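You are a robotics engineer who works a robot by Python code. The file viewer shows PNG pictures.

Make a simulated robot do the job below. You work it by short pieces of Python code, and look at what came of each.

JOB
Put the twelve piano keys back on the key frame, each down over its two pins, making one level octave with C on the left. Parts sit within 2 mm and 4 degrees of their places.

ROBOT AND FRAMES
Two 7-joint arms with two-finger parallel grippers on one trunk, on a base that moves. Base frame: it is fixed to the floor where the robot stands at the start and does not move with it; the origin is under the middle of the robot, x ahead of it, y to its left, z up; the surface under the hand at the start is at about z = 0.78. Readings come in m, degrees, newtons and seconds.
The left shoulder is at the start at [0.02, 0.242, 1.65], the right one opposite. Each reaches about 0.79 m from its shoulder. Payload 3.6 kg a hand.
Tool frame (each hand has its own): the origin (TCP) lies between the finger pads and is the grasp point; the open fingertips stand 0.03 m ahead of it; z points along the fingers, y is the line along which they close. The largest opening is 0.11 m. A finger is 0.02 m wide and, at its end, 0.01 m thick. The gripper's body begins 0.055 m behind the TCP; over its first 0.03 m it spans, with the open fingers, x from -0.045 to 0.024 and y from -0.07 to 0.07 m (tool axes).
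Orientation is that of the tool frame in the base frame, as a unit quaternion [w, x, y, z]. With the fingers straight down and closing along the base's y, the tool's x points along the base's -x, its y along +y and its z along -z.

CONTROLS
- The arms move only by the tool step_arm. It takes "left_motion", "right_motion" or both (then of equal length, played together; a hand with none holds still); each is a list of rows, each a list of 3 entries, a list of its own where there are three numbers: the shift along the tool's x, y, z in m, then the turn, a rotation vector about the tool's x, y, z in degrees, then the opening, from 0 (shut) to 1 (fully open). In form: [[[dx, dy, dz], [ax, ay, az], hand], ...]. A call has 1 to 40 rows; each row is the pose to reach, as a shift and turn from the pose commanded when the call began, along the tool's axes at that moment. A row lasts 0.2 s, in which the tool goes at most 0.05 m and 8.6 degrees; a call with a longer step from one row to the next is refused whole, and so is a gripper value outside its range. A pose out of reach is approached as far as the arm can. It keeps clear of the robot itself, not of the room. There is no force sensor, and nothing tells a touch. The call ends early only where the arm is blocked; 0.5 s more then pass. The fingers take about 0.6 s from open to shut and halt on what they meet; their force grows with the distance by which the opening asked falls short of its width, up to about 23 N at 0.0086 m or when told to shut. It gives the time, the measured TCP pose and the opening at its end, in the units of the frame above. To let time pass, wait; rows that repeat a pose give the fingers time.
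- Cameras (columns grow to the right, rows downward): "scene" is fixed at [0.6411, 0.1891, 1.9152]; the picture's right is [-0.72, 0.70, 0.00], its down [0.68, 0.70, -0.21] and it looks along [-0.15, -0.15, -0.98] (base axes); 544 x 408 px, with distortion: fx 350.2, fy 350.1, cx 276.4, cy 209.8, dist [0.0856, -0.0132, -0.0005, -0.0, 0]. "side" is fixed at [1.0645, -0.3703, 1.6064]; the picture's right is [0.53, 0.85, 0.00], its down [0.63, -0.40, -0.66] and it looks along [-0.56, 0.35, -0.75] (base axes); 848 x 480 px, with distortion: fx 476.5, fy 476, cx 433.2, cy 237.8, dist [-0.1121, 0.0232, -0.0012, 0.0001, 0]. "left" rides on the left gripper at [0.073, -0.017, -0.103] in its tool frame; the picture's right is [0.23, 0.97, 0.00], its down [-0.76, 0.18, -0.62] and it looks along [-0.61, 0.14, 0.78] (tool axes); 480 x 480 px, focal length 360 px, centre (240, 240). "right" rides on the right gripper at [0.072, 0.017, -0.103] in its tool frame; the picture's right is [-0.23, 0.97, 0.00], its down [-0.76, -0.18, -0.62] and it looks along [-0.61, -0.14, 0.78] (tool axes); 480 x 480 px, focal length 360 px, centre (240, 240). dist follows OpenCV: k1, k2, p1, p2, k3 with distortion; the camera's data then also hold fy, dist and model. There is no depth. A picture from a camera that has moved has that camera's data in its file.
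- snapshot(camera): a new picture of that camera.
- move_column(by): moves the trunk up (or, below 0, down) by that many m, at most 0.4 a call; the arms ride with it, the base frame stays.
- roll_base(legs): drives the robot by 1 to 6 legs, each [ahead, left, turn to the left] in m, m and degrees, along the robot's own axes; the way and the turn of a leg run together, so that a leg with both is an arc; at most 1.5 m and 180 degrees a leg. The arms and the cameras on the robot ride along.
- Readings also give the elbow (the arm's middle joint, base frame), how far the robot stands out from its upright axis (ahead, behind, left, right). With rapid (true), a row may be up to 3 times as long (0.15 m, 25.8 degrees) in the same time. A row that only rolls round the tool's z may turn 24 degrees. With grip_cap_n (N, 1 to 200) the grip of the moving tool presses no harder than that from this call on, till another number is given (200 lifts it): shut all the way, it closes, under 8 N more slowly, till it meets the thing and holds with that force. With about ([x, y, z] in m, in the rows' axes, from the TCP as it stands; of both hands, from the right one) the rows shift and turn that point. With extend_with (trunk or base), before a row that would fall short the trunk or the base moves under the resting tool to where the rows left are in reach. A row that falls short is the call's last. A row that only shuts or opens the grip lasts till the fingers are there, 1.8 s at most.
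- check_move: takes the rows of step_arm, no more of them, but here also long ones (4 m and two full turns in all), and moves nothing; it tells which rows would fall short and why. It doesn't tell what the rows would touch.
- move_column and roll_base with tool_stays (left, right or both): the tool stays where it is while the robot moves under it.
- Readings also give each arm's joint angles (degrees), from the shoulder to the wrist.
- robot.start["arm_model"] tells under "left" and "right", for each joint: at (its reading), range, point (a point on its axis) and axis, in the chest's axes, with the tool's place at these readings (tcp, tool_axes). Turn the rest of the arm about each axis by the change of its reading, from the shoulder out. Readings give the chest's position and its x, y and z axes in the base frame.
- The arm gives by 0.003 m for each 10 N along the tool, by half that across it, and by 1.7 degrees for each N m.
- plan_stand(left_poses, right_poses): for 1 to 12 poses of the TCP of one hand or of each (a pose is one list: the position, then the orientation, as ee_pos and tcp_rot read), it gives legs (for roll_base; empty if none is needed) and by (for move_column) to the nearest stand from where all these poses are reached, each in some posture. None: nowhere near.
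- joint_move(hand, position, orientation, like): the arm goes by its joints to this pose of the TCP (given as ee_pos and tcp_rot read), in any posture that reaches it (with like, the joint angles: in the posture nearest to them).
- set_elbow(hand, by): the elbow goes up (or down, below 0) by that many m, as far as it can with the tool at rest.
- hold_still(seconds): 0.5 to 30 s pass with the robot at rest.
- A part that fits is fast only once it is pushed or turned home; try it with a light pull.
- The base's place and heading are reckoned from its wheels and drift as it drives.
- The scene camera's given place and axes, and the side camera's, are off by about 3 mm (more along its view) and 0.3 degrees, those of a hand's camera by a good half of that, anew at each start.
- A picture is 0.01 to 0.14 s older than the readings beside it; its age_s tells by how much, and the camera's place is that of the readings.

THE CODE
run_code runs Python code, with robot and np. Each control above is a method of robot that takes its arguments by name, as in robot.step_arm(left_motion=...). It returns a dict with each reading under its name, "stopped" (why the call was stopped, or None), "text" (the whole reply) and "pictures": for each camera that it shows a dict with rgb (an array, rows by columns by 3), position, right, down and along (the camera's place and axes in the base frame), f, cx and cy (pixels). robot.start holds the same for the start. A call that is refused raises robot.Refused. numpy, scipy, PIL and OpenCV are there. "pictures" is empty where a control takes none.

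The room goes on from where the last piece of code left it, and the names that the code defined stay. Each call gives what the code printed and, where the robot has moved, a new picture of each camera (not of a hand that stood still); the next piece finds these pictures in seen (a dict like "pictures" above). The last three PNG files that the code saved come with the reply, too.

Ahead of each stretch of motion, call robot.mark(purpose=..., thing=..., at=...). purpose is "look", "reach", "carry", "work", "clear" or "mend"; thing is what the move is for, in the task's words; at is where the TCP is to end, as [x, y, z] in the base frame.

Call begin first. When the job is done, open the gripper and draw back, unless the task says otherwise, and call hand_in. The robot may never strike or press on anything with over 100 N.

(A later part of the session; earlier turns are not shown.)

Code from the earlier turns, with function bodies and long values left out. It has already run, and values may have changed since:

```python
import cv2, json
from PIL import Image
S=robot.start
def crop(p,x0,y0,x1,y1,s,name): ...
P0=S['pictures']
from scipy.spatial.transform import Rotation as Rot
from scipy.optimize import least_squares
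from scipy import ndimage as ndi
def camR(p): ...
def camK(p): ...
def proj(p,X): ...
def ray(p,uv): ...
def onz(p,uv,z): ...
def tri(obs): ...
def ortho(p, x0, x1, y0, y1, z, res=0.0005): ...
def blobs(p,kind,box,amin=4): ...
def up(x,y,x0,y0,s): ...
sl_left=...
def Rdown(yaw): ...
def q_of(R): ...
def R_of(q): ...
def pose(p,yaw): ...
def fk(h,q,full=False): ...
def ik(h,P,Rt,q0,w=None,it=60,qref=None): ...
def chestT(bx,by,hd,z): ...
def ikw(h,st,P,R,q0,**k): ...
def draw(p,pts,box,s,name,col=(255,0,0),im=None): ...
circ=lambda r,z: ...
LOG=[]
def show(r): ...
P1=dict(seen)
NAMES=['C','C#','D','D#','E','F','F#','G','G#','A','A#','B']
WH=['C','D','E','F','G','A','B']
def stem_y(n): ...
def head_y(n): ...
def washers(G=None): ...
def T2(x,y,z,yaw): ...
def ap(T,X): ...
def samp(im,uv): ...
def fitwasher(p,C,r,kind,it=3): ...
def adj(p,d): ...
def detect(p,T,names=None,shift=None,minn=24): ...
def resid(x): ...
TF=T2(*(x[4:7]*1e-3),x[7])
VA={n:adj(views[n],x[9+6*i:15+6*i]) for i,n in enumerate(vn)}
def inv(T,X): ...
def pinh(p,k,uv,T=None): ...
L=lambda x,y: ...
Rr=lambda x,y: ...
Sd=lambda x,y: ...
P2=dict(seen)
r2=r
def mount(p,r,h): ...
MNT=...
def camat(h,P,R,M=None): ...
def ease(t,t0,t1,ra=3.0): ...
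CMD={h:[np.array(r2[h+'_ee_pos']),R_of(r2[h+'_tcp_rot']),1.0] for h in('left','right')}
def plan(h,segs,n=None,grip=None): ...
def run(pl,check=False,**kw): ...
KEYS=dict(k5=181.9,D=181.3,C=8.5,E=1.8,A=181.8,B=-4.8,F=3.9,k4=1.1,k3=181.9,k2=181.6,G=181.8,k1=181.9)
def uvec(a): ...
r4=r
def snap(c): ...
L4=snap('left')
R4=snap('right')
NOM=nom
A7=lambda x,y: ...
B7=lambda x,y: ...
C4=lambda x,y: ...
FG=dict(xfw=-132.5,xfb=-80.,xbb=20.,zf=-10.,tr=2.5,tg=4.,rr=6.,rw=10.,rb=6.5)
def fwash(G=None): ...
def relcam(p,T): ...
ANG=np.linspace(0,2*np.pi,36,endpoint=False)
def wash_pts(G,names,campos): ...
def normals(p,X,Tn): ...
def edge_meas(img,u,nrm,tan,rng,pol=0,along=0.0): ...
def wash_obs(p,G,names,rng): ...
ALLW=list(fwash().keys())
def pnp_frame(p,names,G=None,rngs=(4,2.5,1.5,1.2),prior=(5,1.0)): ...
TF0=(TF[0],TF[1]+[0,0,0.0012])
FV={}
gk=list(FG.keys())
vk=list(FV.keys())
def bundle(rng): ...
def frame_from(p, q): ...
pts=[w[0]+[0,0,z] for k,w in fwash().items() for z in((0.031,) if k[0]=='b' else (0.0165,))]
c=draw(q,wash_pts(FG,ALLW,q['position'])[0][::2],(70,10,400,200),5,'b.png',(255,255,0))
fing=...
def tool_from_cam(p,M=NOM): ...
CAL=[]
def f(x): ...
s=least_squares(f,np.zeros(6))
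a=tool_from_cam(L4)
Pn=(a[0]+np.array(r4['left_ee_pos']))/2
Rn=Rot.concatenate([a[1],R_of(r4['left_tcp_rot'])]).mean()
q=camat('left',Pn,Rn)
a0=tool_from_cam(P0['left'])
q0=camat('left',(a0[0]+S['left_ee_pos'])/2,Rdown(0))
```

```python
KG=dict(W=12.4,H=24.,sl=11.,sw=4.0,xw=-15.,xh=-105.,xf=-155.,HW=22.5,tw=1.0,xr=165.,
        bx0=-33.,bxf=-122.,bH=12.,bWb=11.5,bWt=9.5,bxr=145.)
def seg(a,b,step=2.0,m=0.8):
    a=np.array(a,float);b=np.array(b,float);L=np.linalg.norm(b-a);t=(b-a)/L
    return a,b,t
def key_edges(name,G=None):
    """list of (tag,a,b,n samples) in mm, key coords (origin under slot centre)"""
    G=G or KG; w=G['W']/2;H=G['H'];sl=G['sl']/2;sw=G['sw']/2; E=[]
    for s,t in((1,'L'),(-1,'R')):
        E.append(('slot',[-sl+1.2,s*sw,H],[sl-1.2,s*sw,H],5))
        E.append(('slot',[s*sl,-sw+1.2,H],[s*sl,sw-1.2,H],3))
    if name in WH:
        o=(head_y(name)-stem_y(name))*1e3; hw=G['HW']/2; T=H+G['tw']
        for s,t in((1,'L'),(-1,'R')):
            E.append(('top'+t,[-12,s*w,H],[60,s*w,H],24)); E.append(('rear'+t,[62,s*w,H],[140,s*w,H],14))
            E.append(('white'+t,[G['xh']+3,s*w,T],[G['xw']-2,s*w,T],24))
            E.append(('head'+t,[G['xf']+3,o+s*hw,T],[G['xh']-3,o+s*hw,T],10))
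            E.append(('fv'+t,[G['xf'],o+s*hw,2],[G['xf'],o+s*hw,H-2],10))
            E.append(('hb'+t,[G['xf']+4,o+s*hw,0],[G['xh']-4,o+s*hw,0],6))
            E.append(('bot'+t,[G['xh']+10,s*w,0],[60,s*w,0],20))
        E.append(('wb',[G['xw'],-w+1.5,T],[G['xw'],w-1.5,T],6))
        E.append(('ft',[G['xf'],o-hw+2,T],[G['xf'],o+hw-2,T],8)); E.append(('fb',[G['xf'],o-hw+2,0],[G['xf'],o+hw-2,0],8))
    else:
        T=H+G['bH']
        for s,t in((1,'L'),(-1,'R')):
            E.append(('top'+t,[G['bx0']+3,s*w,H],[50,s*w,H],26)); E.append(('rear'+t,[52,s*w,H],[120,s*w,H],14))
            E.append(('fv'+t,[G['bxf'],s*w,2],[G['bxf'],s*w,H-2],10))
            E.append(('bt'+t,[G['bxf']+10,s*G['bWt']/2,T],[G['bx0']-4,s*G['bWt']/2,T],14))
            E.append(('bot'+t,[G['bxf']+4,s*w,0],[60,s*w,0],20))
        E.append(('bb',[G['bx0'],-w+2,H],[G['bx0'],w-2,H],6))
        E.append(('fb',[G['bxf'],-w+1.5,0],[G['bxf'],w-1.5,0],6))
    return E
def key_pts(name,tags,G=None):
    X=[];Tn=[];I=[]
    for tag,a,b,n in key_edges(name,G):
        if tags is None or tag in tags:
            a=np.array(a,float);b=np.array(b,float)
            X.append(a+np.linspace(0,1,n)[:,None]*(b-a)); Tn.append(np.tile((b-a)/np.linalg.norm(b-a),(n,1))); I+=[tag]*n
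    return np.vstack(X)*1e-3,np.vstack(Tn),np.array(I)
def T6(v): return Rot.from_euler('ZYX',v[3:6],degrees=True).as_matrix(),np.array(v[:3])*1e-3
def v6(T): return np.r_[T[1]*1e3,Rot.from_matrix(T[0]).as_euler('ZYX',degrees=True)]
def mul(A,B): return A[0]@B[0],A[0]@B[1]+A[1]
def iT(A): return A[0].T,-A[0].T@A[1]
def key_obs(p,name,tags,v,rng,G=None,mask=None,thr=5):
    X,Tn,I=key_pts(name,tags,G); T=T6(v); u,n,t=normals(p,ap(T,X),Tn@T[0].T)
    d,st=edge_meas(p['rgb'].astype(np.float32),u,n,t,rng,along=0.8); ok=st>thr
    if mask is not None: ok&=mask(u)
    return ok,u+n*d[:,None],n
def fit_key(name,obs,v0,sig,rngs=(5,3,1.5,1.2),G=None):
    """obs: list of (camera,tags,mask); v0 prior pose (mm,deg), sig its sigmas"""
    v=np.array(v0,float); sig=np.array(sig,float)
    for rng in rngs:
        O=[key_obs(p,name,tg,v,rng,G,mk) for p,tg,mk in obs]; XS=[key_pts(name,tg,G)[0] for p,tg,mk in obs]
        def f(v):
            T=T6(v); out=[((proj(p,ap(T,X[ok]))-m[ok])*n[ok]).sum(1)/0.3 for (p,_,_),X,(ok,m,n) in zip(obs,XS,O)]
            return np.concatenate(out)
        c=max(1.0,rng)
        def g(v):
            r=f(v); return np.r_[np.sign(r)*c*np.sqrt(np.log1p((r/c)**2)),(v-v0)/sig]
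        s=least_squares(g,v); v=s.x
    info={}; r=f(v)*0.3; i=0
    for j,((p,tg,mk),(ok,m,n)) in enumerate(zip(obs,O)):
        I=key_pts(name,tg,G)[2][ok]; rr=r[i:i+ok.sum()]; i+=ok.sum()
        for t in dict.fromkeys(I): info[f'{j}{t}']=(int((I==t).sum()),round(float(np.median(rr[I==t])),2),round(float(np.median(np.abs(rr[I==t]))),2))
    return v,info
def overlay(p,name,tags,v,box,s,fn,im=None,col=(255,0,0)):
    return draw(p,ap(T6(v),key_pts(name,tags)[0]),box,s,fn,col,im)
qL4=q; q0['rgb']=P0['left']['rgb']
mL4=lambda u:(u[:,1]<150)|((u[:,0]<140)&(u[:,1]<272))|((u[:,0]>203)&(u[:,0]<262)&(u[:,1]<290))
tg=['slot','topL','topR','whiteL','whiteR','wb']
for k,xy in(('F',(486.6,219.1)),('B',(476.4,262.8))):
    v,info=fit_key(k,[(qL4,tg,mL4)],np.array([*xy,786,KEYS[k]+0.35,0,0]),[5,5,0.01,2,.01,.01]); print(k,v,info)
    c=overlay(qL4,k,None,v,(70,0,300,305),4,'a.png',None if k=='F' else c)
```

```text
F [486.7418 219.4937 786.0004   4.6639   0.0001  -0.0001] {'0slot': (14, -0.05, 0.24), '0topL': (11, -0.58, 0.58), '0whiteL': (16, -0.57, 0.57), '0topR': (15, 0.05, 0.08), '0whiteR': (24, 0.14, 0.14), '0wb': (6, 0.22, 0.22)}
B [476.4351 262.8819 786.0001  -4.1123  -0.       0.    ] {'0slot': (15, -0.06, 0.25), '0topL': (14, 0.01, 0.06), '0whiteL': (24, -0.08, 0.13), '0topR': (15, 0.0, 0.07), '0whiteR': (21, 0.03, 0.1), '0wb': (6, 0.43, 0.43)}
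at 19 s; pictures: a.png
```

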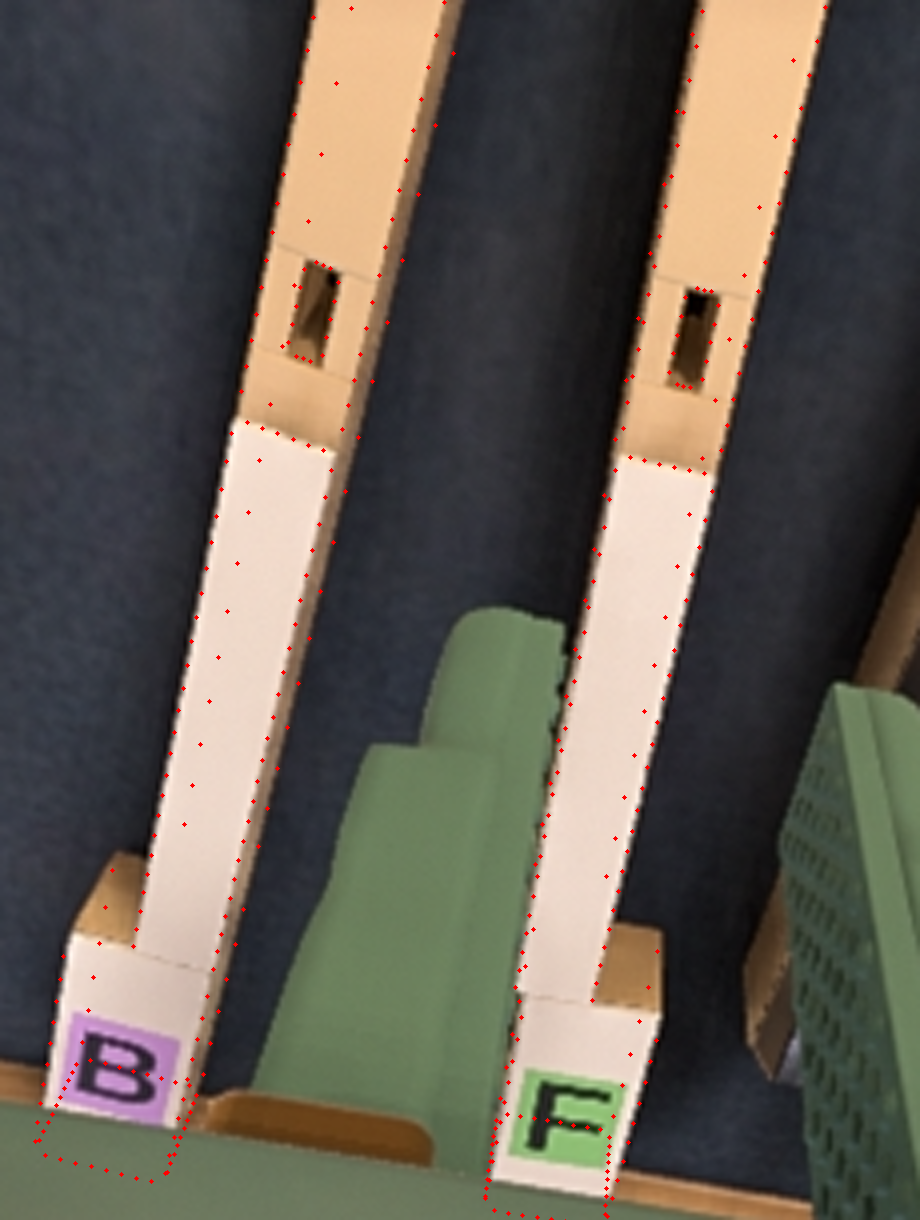

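```python
def sync(h,r,p=None):
    P=np.array(r[h+'_ee_pos']);R=R_of(r[h+'_tcp_rot'])
    if p is not None:
        a=tool_from_cam(p,NOM if h=='left' else MNT['right']); P=(P+a[0])/2; R=Rot.concatenate([a[1],R]).mean()
    print('sync',np.round((P-CMD[h][0])*1e3,1),np.round((R*CMD[h][1].inv()).as_rotvec(degrees=True),2))
    CMD[h][0]=P;CMD[h][1]=R
def mycam(p):
    q=camat('left',CMD['left'][0],CMD['left'][1]); q['rgb']=p['rgb']; return q
def rv(R1,R0=None): return (R1*(R0 or CMD['left'][1]).inv()).as_rotvec(degrees=True)
sync('left',r4,L4)
vF,info=fit_key('F',[(mycam(L4),['slot','topR','whiteR','wb','topL','whiteL'],mL4)],np.array([486.7,219.4,786,4.6,0,0]),[5,5,0.01,2,.01,.01]); print(vF)
def grasp(v,gx,ztcp,n=7,close=True,thing=None):
    P=ap(T6(v),[gx*1e-3,0,0]); P[2]=ztcp; R=Rdown(v[3]-180); d=P-CMD['left'][0]
    robot.mark(purpose='reach',thing=thing,at=[float(a) for a in P])
    k=max(2,n-3)
    pl=plan('left',[(0,k,d*[1,1,0],rv(R),2),(0,n,d*[0,0,1],None)],n+(1 if close else 0),grip=[(n,n+1,0.0)] if close else None)
    print('shift',np.round(d*1e3,1),np.round(rv(R),2))
    return run(dict(left=pl))
r=grasp(vF,-26,0.824,thing='key F')
```

```text
sync [-0.1  1.1 -1. ] [-0.21 -0.02 -0.01]
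[486.7408 219.4936 786.0004   4.6641   0.0001  -0.0001]
shift [ -0.5   3.8 -65. ] [0.21 0.02 0.78]
stopped None t 21.4 chest [0.0483, -0.0999, 1.2202]
left cmd [0.4608 0.2174 0.824 ] meas-cmd mm [-1.1 -1.2  0.2] deg [ 0.12 -0.11  0.27] w 0.0119 q [-47.8, 45.3, 35.7, 119.7, 84.3, -96.5, -109.9] el [0.2208, 0.359, 1.0774]
at 21 s; pictures: scene, left, side
```

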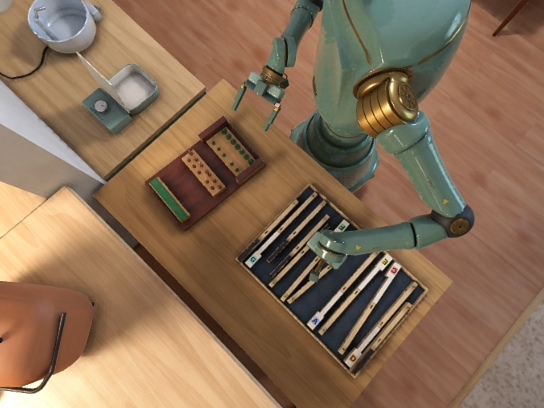

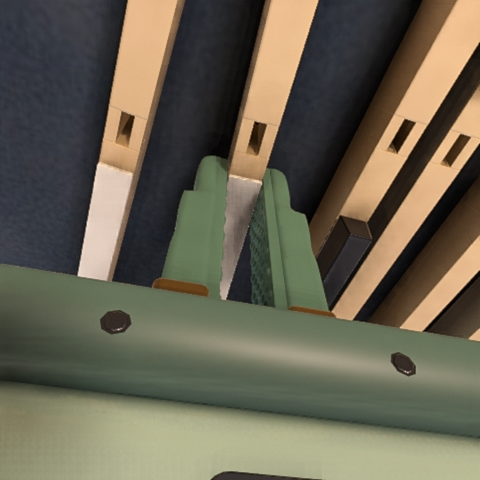

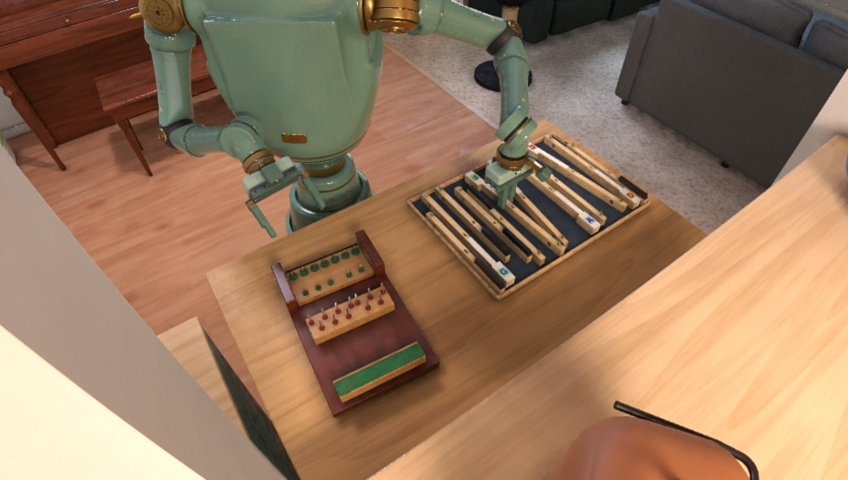

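```python
L5=seen['left']; r5=r
qa=camat('left',Pn,Rn); qa['rgb']=L4['rgb']
qb=mycam(L5)
a=tool_from_cam(L5); print((a[0]-CMD['left'][0])*1e3, rv(a[1]))
mL5=lambda u:(u[:,1]<152)|((u[:,0]<150)&(u[:,1]<268))|((u[:,0]>232)&(u[:,0]<262)&(u[:,1]<185))|((u[:,0]>330)&(u[:,1]<215))
def slotpx(q,name,v0,mask,tags):
    v,info=fit_key(name,[(q,tags,mask)],np.array(v0,float),[5,5,0.01,2,.01,.01],rngs=(8,5,3,1.5,1.2)); return v,info
for z in(782,786,790):
    out=[]
    for k,nm,xy in(('B','B',(476.4,262.8)),('k4','C#',(502.6,175)),('k3','C#',(504.2,154.6))):
        tg=['slot','topL','topR']
        va,_=slotpx(qa,nm,[*xy,z,KEYS[k]+0.7,0,0],mL4,tg); vb,_=slotpx(qb,nm,[*xy,z,KEYS[k]+0.7,0,0],mL5,tg)
        out.append((k,np.round((vb-va)[[0,1,3]],2).tolist()))
    print(z,out)
crop(L5,190,0,330,200,6,'a.png')
```

```text
[-1.0238  1.0513  1.3717] [-0.0049 -0.1052  0.2463]
782 [('B', [0.53, -0.8, -0.2]), ('k4', [0.04, -0.9, -0.03]), ('k3', [-0.05, -0.91, -0.06])]
786 [('B', [1.11, -0.95, -0.27]), ('k4', [0.34, -0.02, -0.24]), ('k3', [0.22, 0.16, -0.11])]
790 [('B', [1.76, -1.17, 0.23]), ('k4', [0.67, 0.9, -0.94]), ('k3', [0.65, -2.21, -9.25])]
at 21 s; pictures: a.png
```

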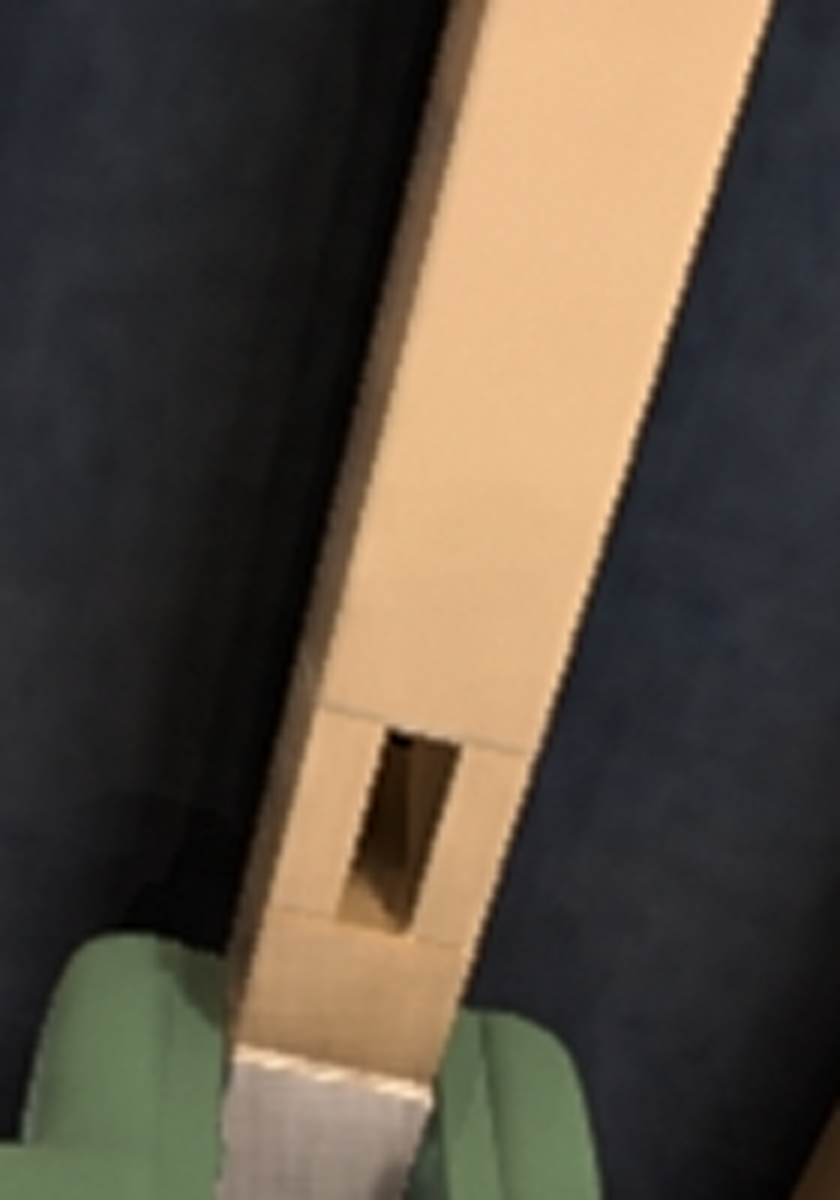

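```python
def toolcam(p):
    q=dict(MNT['left']); q['rgb']=p['rgb']; return q
# key pose in 'hand' frame = tool frame flipped about x so that z is up: x to key's rear, y to key's left
FLIP=(np.diag([1.,-1,-1]),np.zeros(3))
def handcam(p): return relcam(toolcam(p),FLIP)
mH=lambda u:(u[:,1]<152)|((u[:,0]>232)&(u[:,0]<262)&(u[:,1]<185))
vh0,info=fit_key('F',[(handcam(L5),['slot','topL','topR','wb'],mH)],np.array([26,0,-41,0,0,0.]),[5,2,0.01,1,0.3,.01]); print(vh0,info)
robot.mark(purpose='carry',thing='key F',at=[0.52,-0.243,0.905])
r=run(dict(left=plan('left',[(0,5,[0,0,0.055],None)])))
L6=snap('left')
vh,info=fit_key('F',[(handcam(L6),['slot','topL','topR','wb'],mH)],vh0,[5,2,0.01,1,0.3,.01]); print(vh,info)
crop(L6,190,0,330,200,6,'a.png')
```

```text
[ 26.2288   0.14   -40.9996  -0.2609  -0.3957  -0.0002] {'0slot': (14, -0.32, 0.39), '0topL': (15, -0.1, 0.1), '0topR': (14, 0.15, 0.15), '0wb': (6, 0.13, 0.13)}
stopped None t 22.8 chest [0.0486, -0.1031, 1.218]
left cmd [0.4608 0.2174 0.879 ] meas-cmd mm [ 1.8 -1.4  0.7] deg [0.11 0.   0.38] w 0.0119 q [-51.8, 46.2, 46.9, 126.5, 95.5, -106.7, -103.5] el [0.2193, 0.3719, 1.0929]
[ 26.2494   0.0763 -41.0005  -0.2098  -0.4249   0.    ] {'0slot': (14, -0.36, 0.41), '0topL': (15, 0.64, 0.64), '0topR': (14, -0.16, 0.16), '0wb': (6, 0.1, 0.1)}
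at 23 s; pictures: scene, left, side, a.png
```

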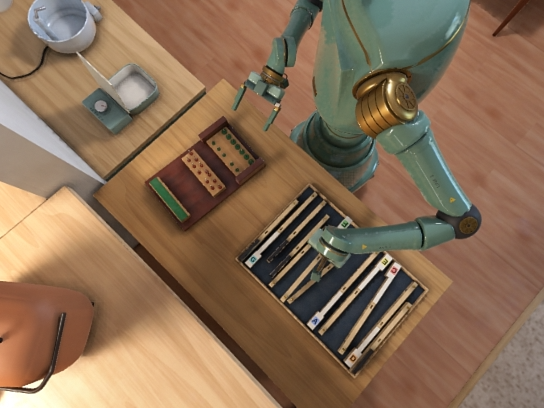

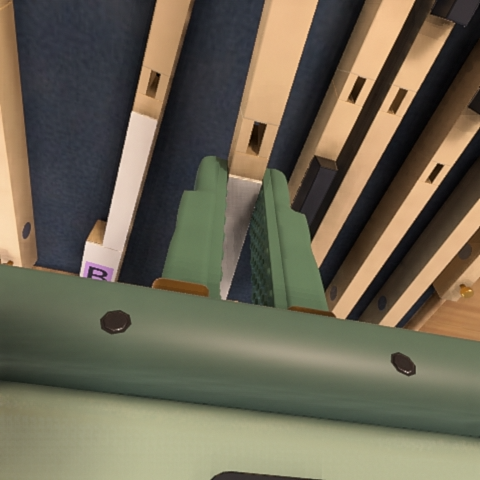

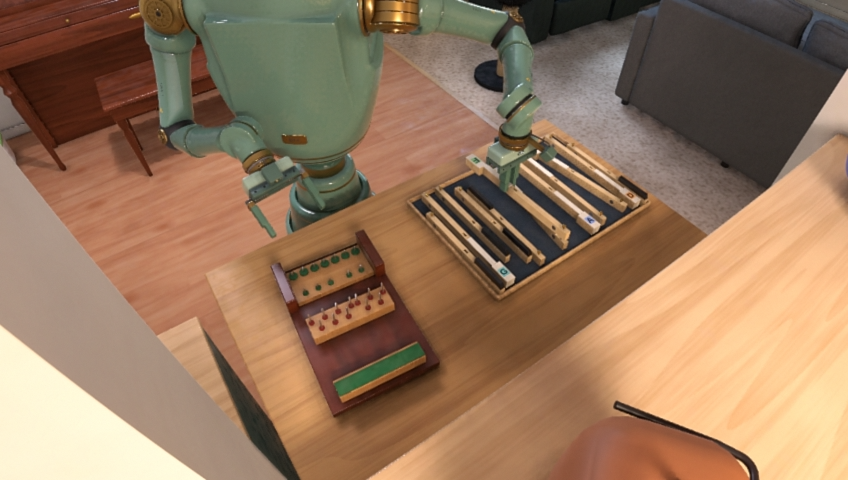

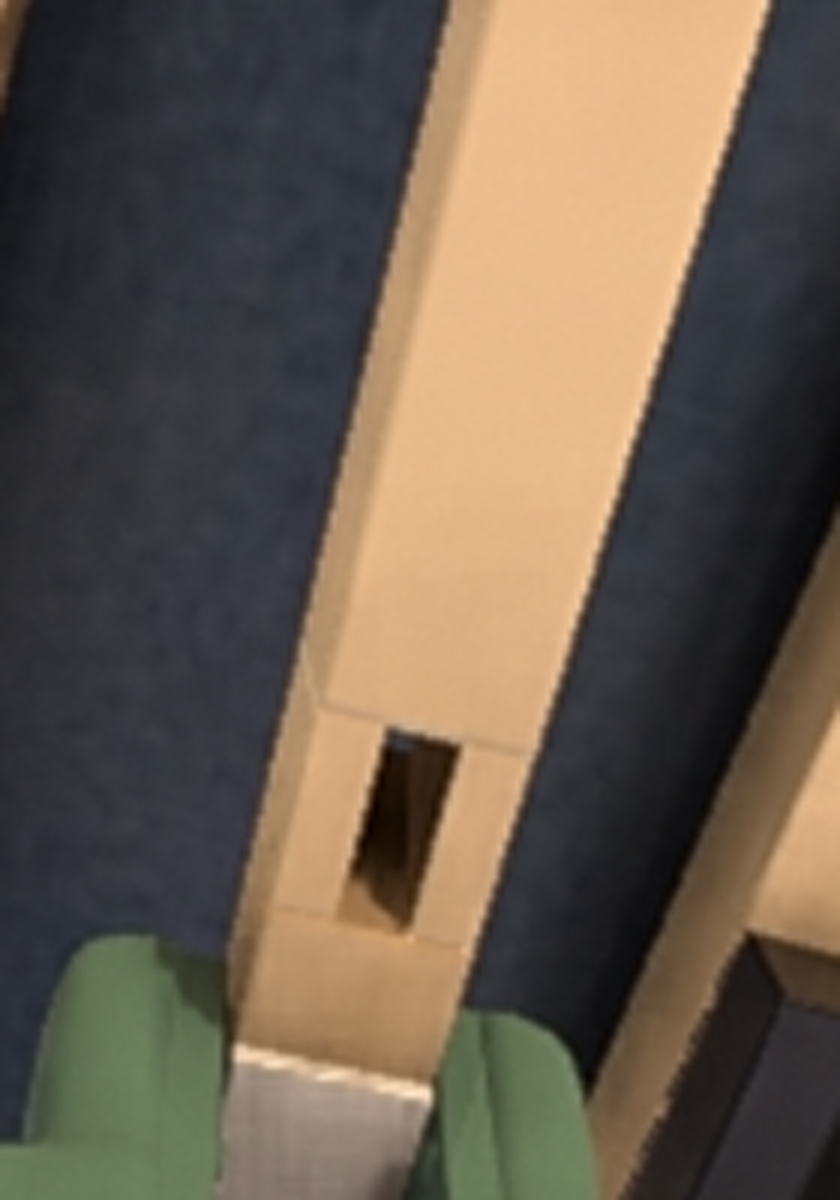

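```python
TW=T2(0.5478,-0.2362,0.8226,-3.0)
def seat(name,dz=0.0): return np.array([0. if name in WH else 20.,stem_y(name)*1e3,dz,0,0,0])
def tool_for(vkey_frame,vh,TWf=None):
    T=mul(mul(mul(TWf or TW,T6(vkey_frame)),iT(T6(vh))),iT(FLIP)) if False else mul(mul(mul(TWf or TW,T6(vkey_frame)),iT(T6(vh))),FLIP)
    return T[1],Rot.from_matrix(T[0])
vhF=np.array([26.2,0.05,-41,-0.1,0,0])
P,R=tool_for(seat('F',37),vhF); print(P,(R*Rdown(0).inv()).as_euler('ZYX',degrees=True))
d=P-CMD['left'][0]; top=0.918-CMD['left'][0][2]
pl=dict(left=plan('left',[(0,7,[0,0,top],None),(0,15,d*[1,1,0],rv(R),4),(12,17,[0,0,d[2]-top],None)]))
o=run(pl,check=True)
if 'every row' in o['text']:
    robot.mark(purpose='carry',thing='key F',at=[float(a) for a in P])
    r=run(pl); L7=snap('left'); R7=snap('right'); r7=r
    crop(L7,0,0,480,320,3,'a.png')
    Image.fromarray(cv2.resize(R7['rgb'][10:240,70:400],None,fx=5,fy=5,interpolation=cv2.INTER_CUBIC)[::-1,::-1].copy()).save('b.png')
```

```text
[ 0.522  -0.2281  0.9006] [177.1   0.    0. ]
every row is in reach
stopped None t 27.3 chest [0.0475, -0.1023, 1.2201]
left cmd [ 0.522  -0.2281  0.9006] meas-cmd mm [ 1.7 -1.4 -2.1] deg [0.23 0.22 0.26] w 0.0119 q [51.5, 24.9, -45.6, 91.0, 99.4, -136.3, -52.0] el [0.447, 0.0454, 1.0238]
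at 27 s; pictures: scene, left, side, a.png, b.png
```

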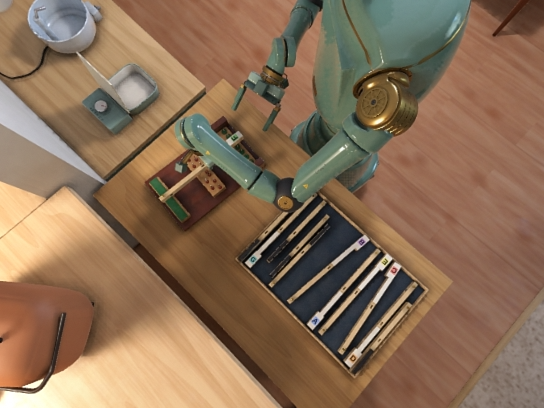

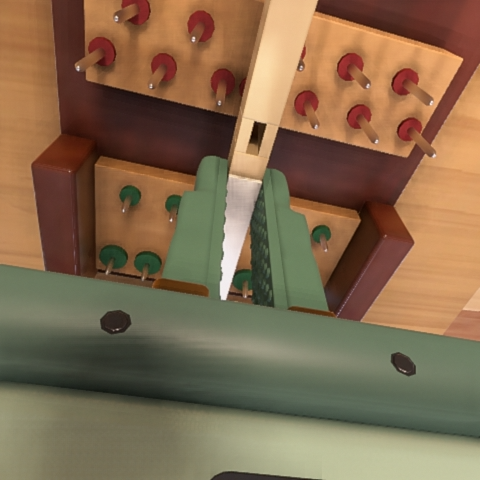

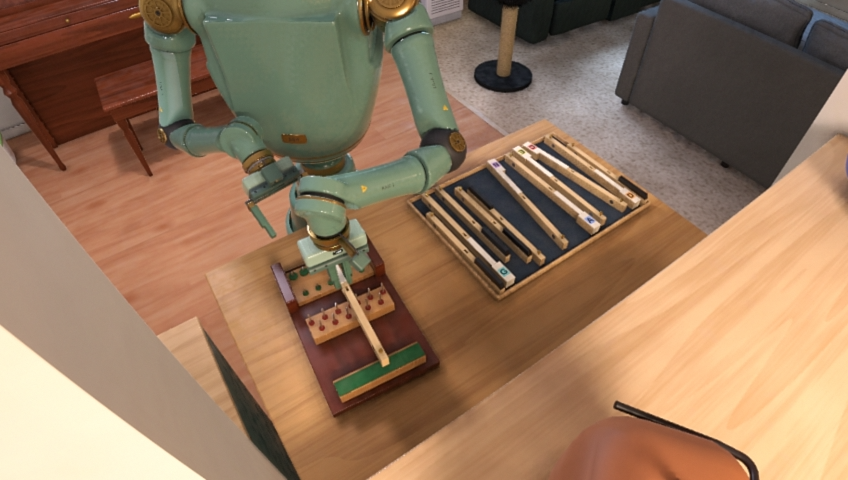

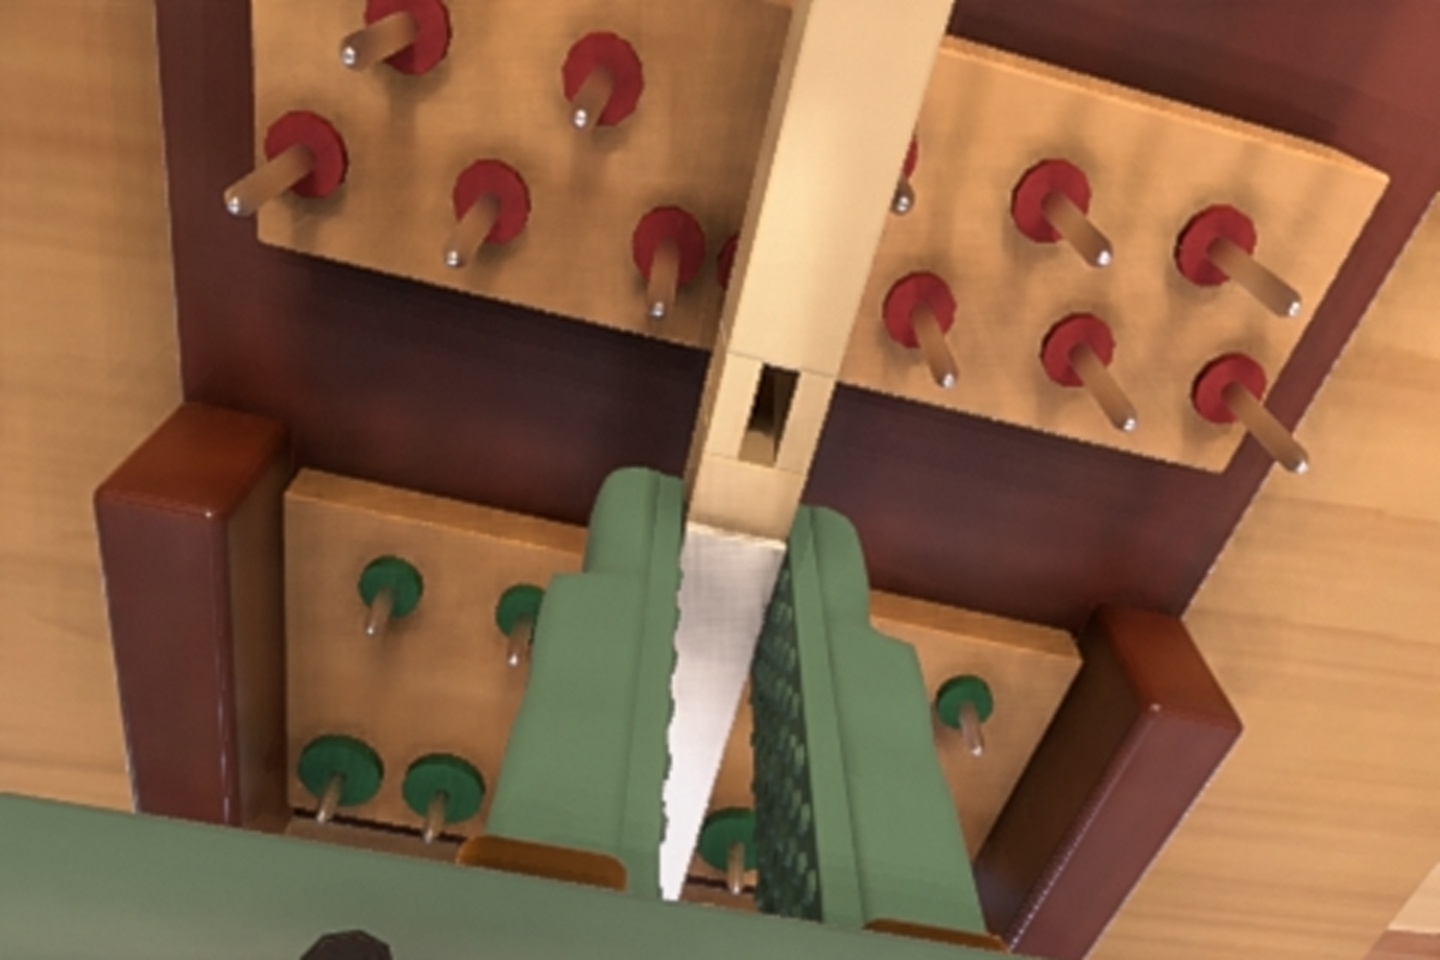

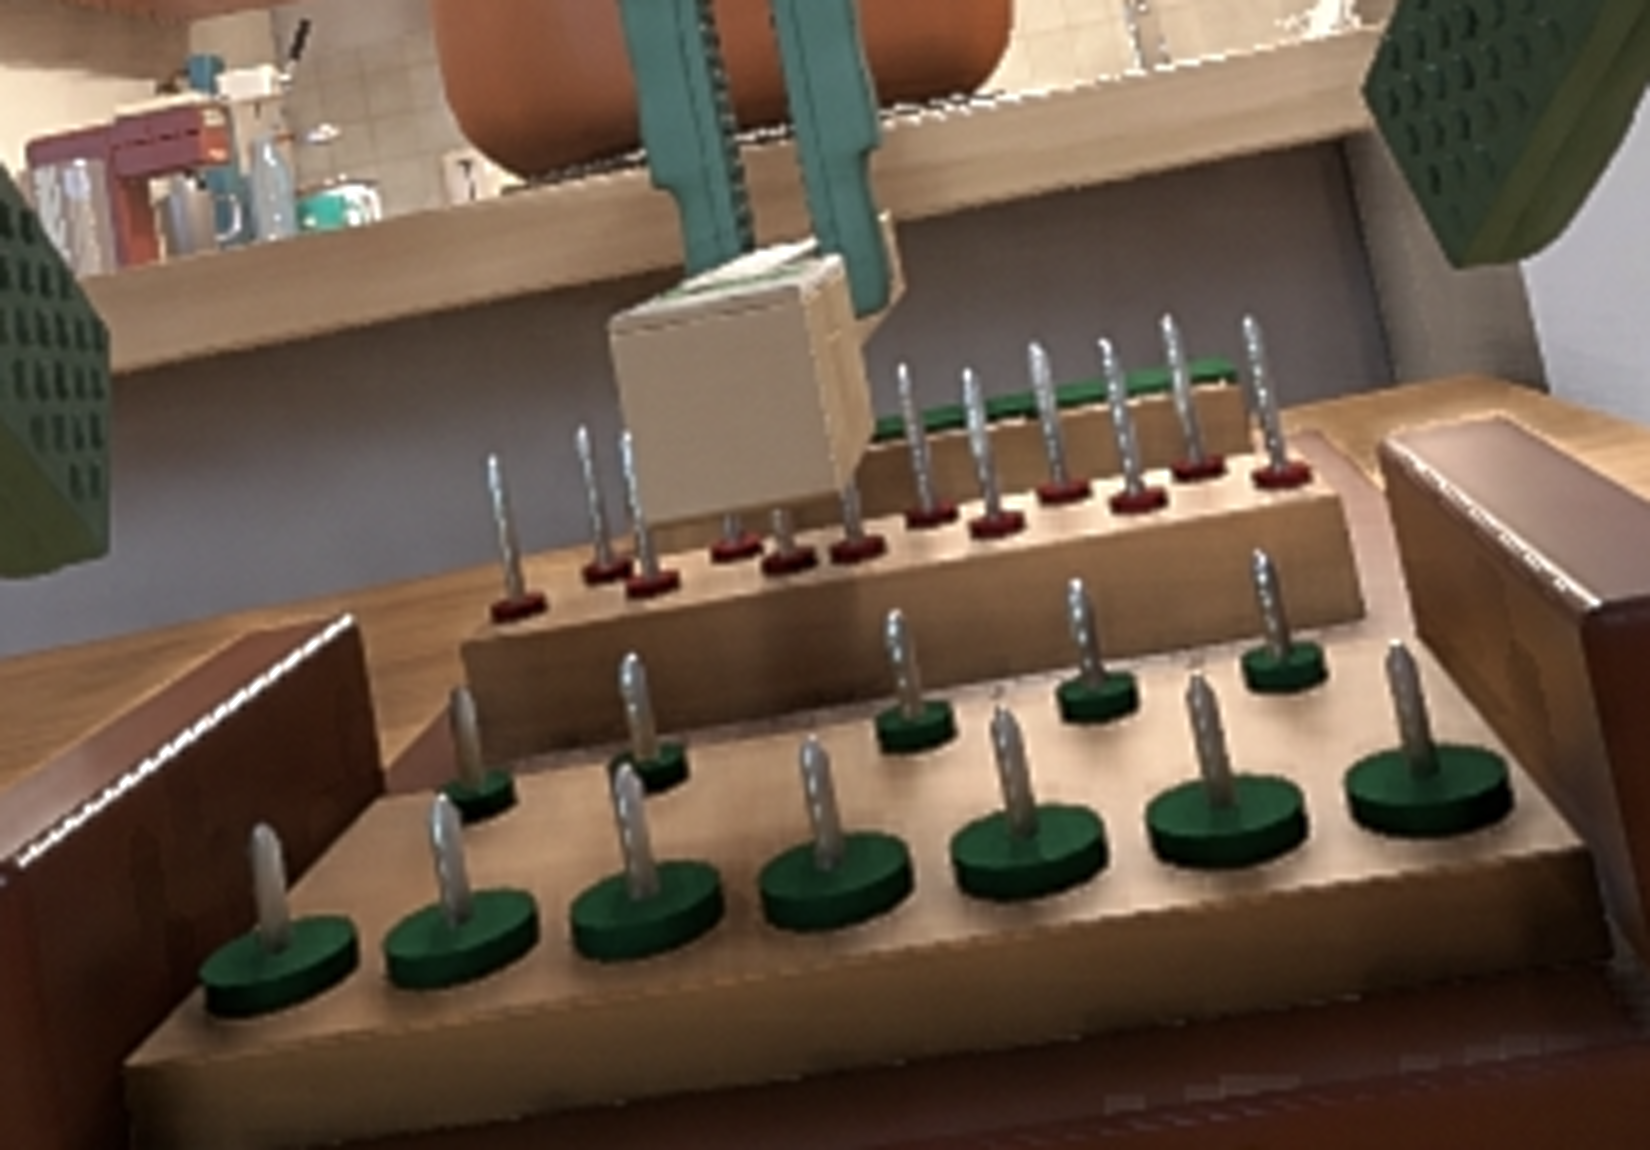

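```python
QR=FV['R4'][0]
def rightcam(p,names,rngs=(2.5,1.5,1.2)):
    q=dict(QR); q['rgb']=p['rgb']; q,d,st=pnp_frame(q,names,rngs=rngs,prior=(1.0,0.25)); print('right pnp',np.round(d,2),st); return q
def leftcam(p,names,rngs=(7,5,3,1.5,1.2),q0=None):
    q=relcam(mycam(p),TW) if q0 is None else q0
    q,d,st=pnp_frame(q,names,rngs=rngs,prior=(4,0.5)); print('left pnp',np.round(d,2),st); return q
qr=rightcam(R7,ALLW)
ql=leftcam(L7,['bC','bC#','bD','bD#','bE','bG','bG#','bA','bA#','bB','fC','fD','fC#','fA#'])
Rf,t=frame_from(mycam(L7),ql); print(t,Rot.from_matrix(Rf).as_euler('ZYX',degrees=True))
# key pose by hand geometry
def key_via_hand(ql,vh):
    Th=frame_from(ql,handcam(L7)); return v6(mul(Th,T6(vh)))
v0=key_via_hand(ql,vhF); print(v0,v0-seat('F'))
v,info=fit_key('F',[(ql,['slot','topR','wb'],mH),(qr,['fvL','fvR','ft','fb'],None)],v0,[3,3,3,1,1,0.3],rngs=(4,3,1.5,1.2)); print(v-seat('F'),info)
c=overlay(ql,'F',None,v,(130,0,380,320),4,'a.png'); draw(ql,wash_pts(FG,ALLW,ql['position'])[0][::2],(130,0,380,320),4,'a.png',(255,255,0),c)
c=overlay(qr,'F',None,v,(190,110,310,220),10,'b.png'); Image.fromarray(c[::-1,::-1].copy()).save('b.png')
```

```text
right pnp [-0.15  0.04 -0.87  0.03  0.03  0.  ] (764, 0.11)
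left pnp [ 1.72 -0.25 -2.01  0.01  0.17  0.26] (427, 0.2)
[ 0.5465 -0.2357  0.8245] [-3.2638 -0.1705 -0.0101]
[ 1.3697  6.4141 35.1211  0.2638  0.1705  0.0109] [ 1.3697 -0.44   35.1211  0.2638  0.1705  0.0109]
[ 0.3418 -0.4124 33.973   0.1241  1.2549  0.2728] {'0slot': (13, -0.35, 0.4), '0topR': (14, -0.01, 0.07), '0wb': (6, 0.18, 0.18), '1fvL': (10, 0.16, 0.49), '1fvR': (10, -0.07, 0.17), '1ft': (6, -0.02, 0.32), '1fb': (8, 0.01, 0.03)}
at 27 s; pictures: a.png, b.png
```

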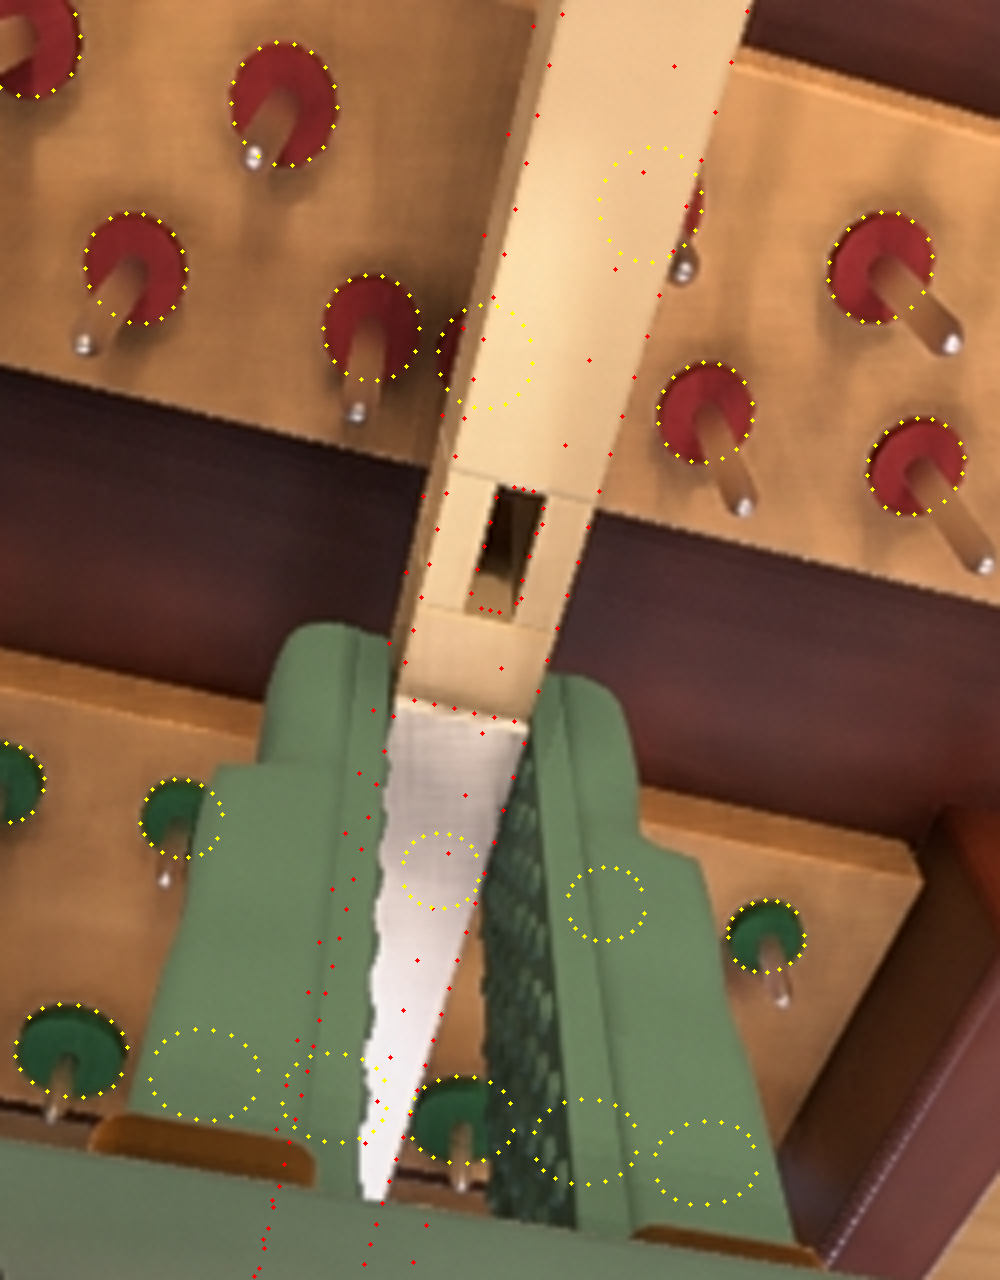

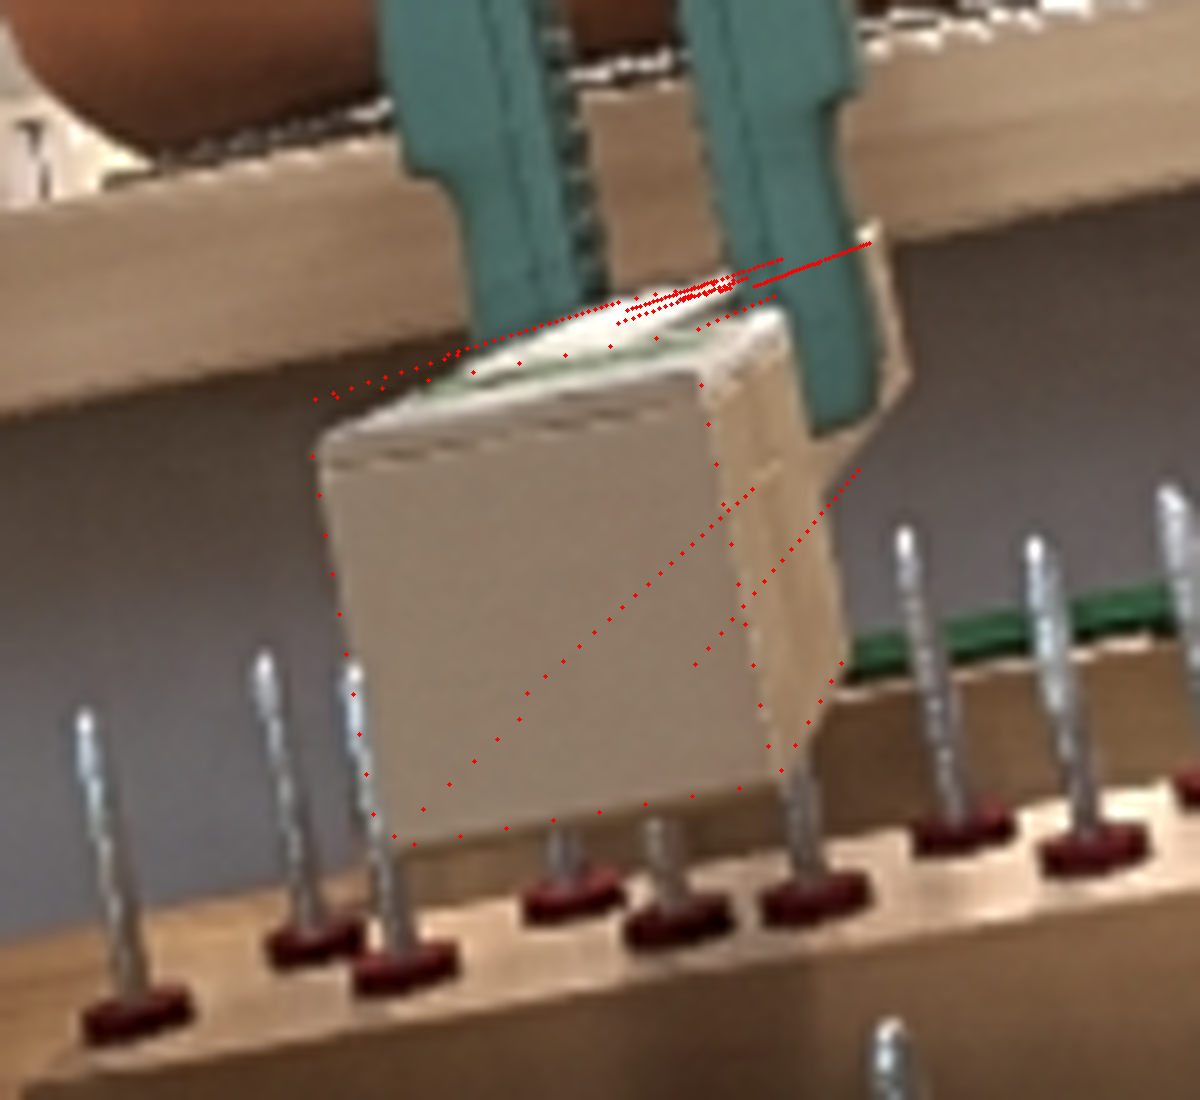

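```python
Fl=lambda x,y:up(1199-x,1099-y,190,110,10); La=lambda x,y:up(x,y,130,0,4)
o=(head_y('F')-stem_y('F'))*1e3
def f(x):
    v=x[:6]; H,tw,xf,HW,xr,W,sl,sw,xw,xh=x[6:]; T=T6(v); out=[]
    for X,u in [([xf,o+HW/2,H+tw],Fl(319,440)),([xf,o-HW/2,H+tw],Fl(700,370)),([xf,o-HW/2,0],Fl(782,778)),([xf,o+HW/2,0],Fl(397,843)),([xf,o+HW/2,H],Fl(325,468)),
                ([xr,-W/2,H],Fl(880,224)),([xr,-W/2,0],Fl(912,375)),([xh,o-HW/2,H+tw],Fl(784,308)),([xh,o-HW/2,0],Fl(851,660))]:
        out+=list((proj(qr,ap(T,np.array(X)*1e-3))-u)/0.4)
    for X,u in [([sl/2,sw/2,H],La(497,484)),([sl/2,-sw/2,H],La(548,494)),([-sl/2,sw/2,H],La(463,613)),([-sl/2,-sw/2,H],La(513,621)),
                ([sl/2,W/2,H],La(452,471)),([sl/2,-W/2,H],La(595,502)),([-sl/2,W/2,H],La(422,603)),([-sl/2,-W/2,H],La(559,631)),([xw,-W/2,H+tw],La(528,729))]:
        out+=list((proj(ql,ap(T,np.array(X)*1e-3))-u)/0.4)
    out+=list((v-v0)/[3,3,3,1,1,0.2])+[(W-12.5)/0.15,(xf+155)/2,(xr-165)/3,(xh+105)/1.5,(HW-22.5)/0.3]
    return np.array(out)
s=least_squares(f,np.r_[v0,22,1.5,-155,22.5,165,12.5,11,4,-15,-105]); print(s.x[:6]-seat('F'),s.x[6:],np.round(s.fun,1),np.sqrt(np.diag(np.linalg.inv(s.jac.T@s.jac))))
Th=frame_from(ql,handcam(L7)); print('tool in frame',v6(Th),'key in hand',v6(mul(iT(Th),T6(s.x[:6]))))
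for X in([-.01,-.0062,-.03],[-.01,-.0162,-.03],[-.01,-.0162,-.02],[-.01,.0162,-.02]): 
    u=proj(qr,ap(Th,X)); print(X,1199-((u[0]-190+.5)*10-.5),1099-((u[1]-110+.5)*10-.5))
```

```text
[ 0.178  -0.6384 35.7244  0.1307  0.4422  0.0126] [  21.6166    1.6225 -152.4622   22.4129  165.5747   12.4209   11.8327    4.4396  -15.0597 -105.7751] [-0.4  0.4 -1.   1.  -0.3 -0.6  0.7 -1.5 -0.2  0.3 -0.1 -0.4  0.6  0.   0.5 -1.8  1.   2.1  0.9 -1.3  1.   0.1  0.7 -1.1 -0.2  0.8 -0.1 -0.2  0.1  1.9 -1.2
 -1.  -1.9  0.6  0.7  0.2 -0.4 -0.1  0.2 -0.1  0.3  0.  -0.5  1.3  0.2 -0.5 -0.3] [0.1264 0.0839 0.2229 0.0806 0.0838 0.1698 0.266  0.2489 1.1344 0.1907 2.6986 0.0969 0.1028 0.1389 0.2021 1.1935]
tool in frame [-24.7073   6.1905  76.1989   0.3638   0.1705   0.0112] key in hand [ 25.0053  -0.1407 -40.4003  -0.2331   0.2717   0.0021]
[-0.01, -0.0062, -0.03] 754.118303693418 436.39596329748554
[-0.01, -0.0162, -0.03] 864.7540887112386 415.7634412174225
[-0.01, -0.0162, -0.02] 842.7893662014758 303.554650930654
[-0.01, 0.0162, -0.02] 488.0151938083675 370.83442349061113
at 27 s; pictures: none, as the robot has not moved
```

```python
KG.update(H=21.8,tw=1.5,xf=-153.5,sl=12.,sw=4.4,W=12.45,xh=-105.5)
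v,info=fit_key('F',[(ql,['slot','topR','wb'],mH),(qr,['fvL','fvR','ft','fb'],None)],s.x[:6],[3,3,3,1,1,0.2],rngs=(1.5,1.2,1.2)); print(v-seat('F'),info)
def move_key(v_now,v_goal,Th,n,lat=2,extra=None,grip=None,N=None):
    """Th: hand frame in the frame's coords now. returns plan moving the held key from v_now to v_goal"""
    D=mul(T6(v_goal),iT(T6(v_now))); Th2=mul(D,Th)
    rel=mul(mul(FLIP,mul(iT(Th),Th2)),FLIP)   # in tool axes
    P0_,R0,_=CMD['left']; d=R0.apply(rel[1]); R=R0*Rot.from_matrix(rel[0])
    # split into frame-vertical and lateral parts
    upv=R0.apply(FLIP[0]@Th[0].T@np.array([0,0,1.])); dz=upv*(d@upv)
    print('lateral mm',np.round((d-dz)*1e3,2),'dz',round(d@upv*1e3,1),'rot',np.round(rv(R),2))
    return plan('left',[(0,lat,d-dz,rv(R),1),(max(0,lat-2),n,dz,None)]+(extra or []),N,grip),P0_+d
pl,P=move_key(v,seat('F',8.5),Th,8)
robot.mark(purpose='carry',thing='key F',at=[float(a) for a in P])
r=run(dict(left=pl)); L8=snap('left'); R8=snap('right')
def showR(p,fn='b.png',box=(70,10,400,240),s=5):
    x0,y0,x1,y1=box; Image.fromarray(cv2.resize(p['rgb'][y0:y1,x0:x1],None,fx=s,fy=s,interpolation=cv2.INTER_CUBIC)[::-1,::-1].copy()).save(fn)
crop(L8,0,0,480,320,3,'a.png'); showR(R8)
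```

```text
[ 0.4699 -0.351  36.5353  0.1175  0.1749  0.0364] {'0slot': (16, -0.02, 0.31), '0topR': (15, -0.02, 0.15), '0wb': (2, -0.43, 0.5), '1fvL': (10, 0.09, 0.13), '1fvR': (10, -0.07, 0.13), '1ft': (8, -0.26, 0.32), '1fb': (8, 0.15, 0.15)}
lateral mm [-0.57  0.46 -0.  ] dz -28.1 rot [-0.05 -0.17 -0.12]
stopped None t 29.2 chest [0.0475, -0.1023, 1.2201]
left cmd [ 0.5215 -0.2276  0.8725] meas-cmd mm [ 0.5 -1.8  0.3] deg [ 0.28  0.17 -0.08] w 0.0119 q [48.4, 23.7, -44.7, 88.8, 92.6, -131.7, -57.7] el [0.44, 0.045, 1.0119]
at 29 s; pictures: scene, left, side, a.png, b.png
```

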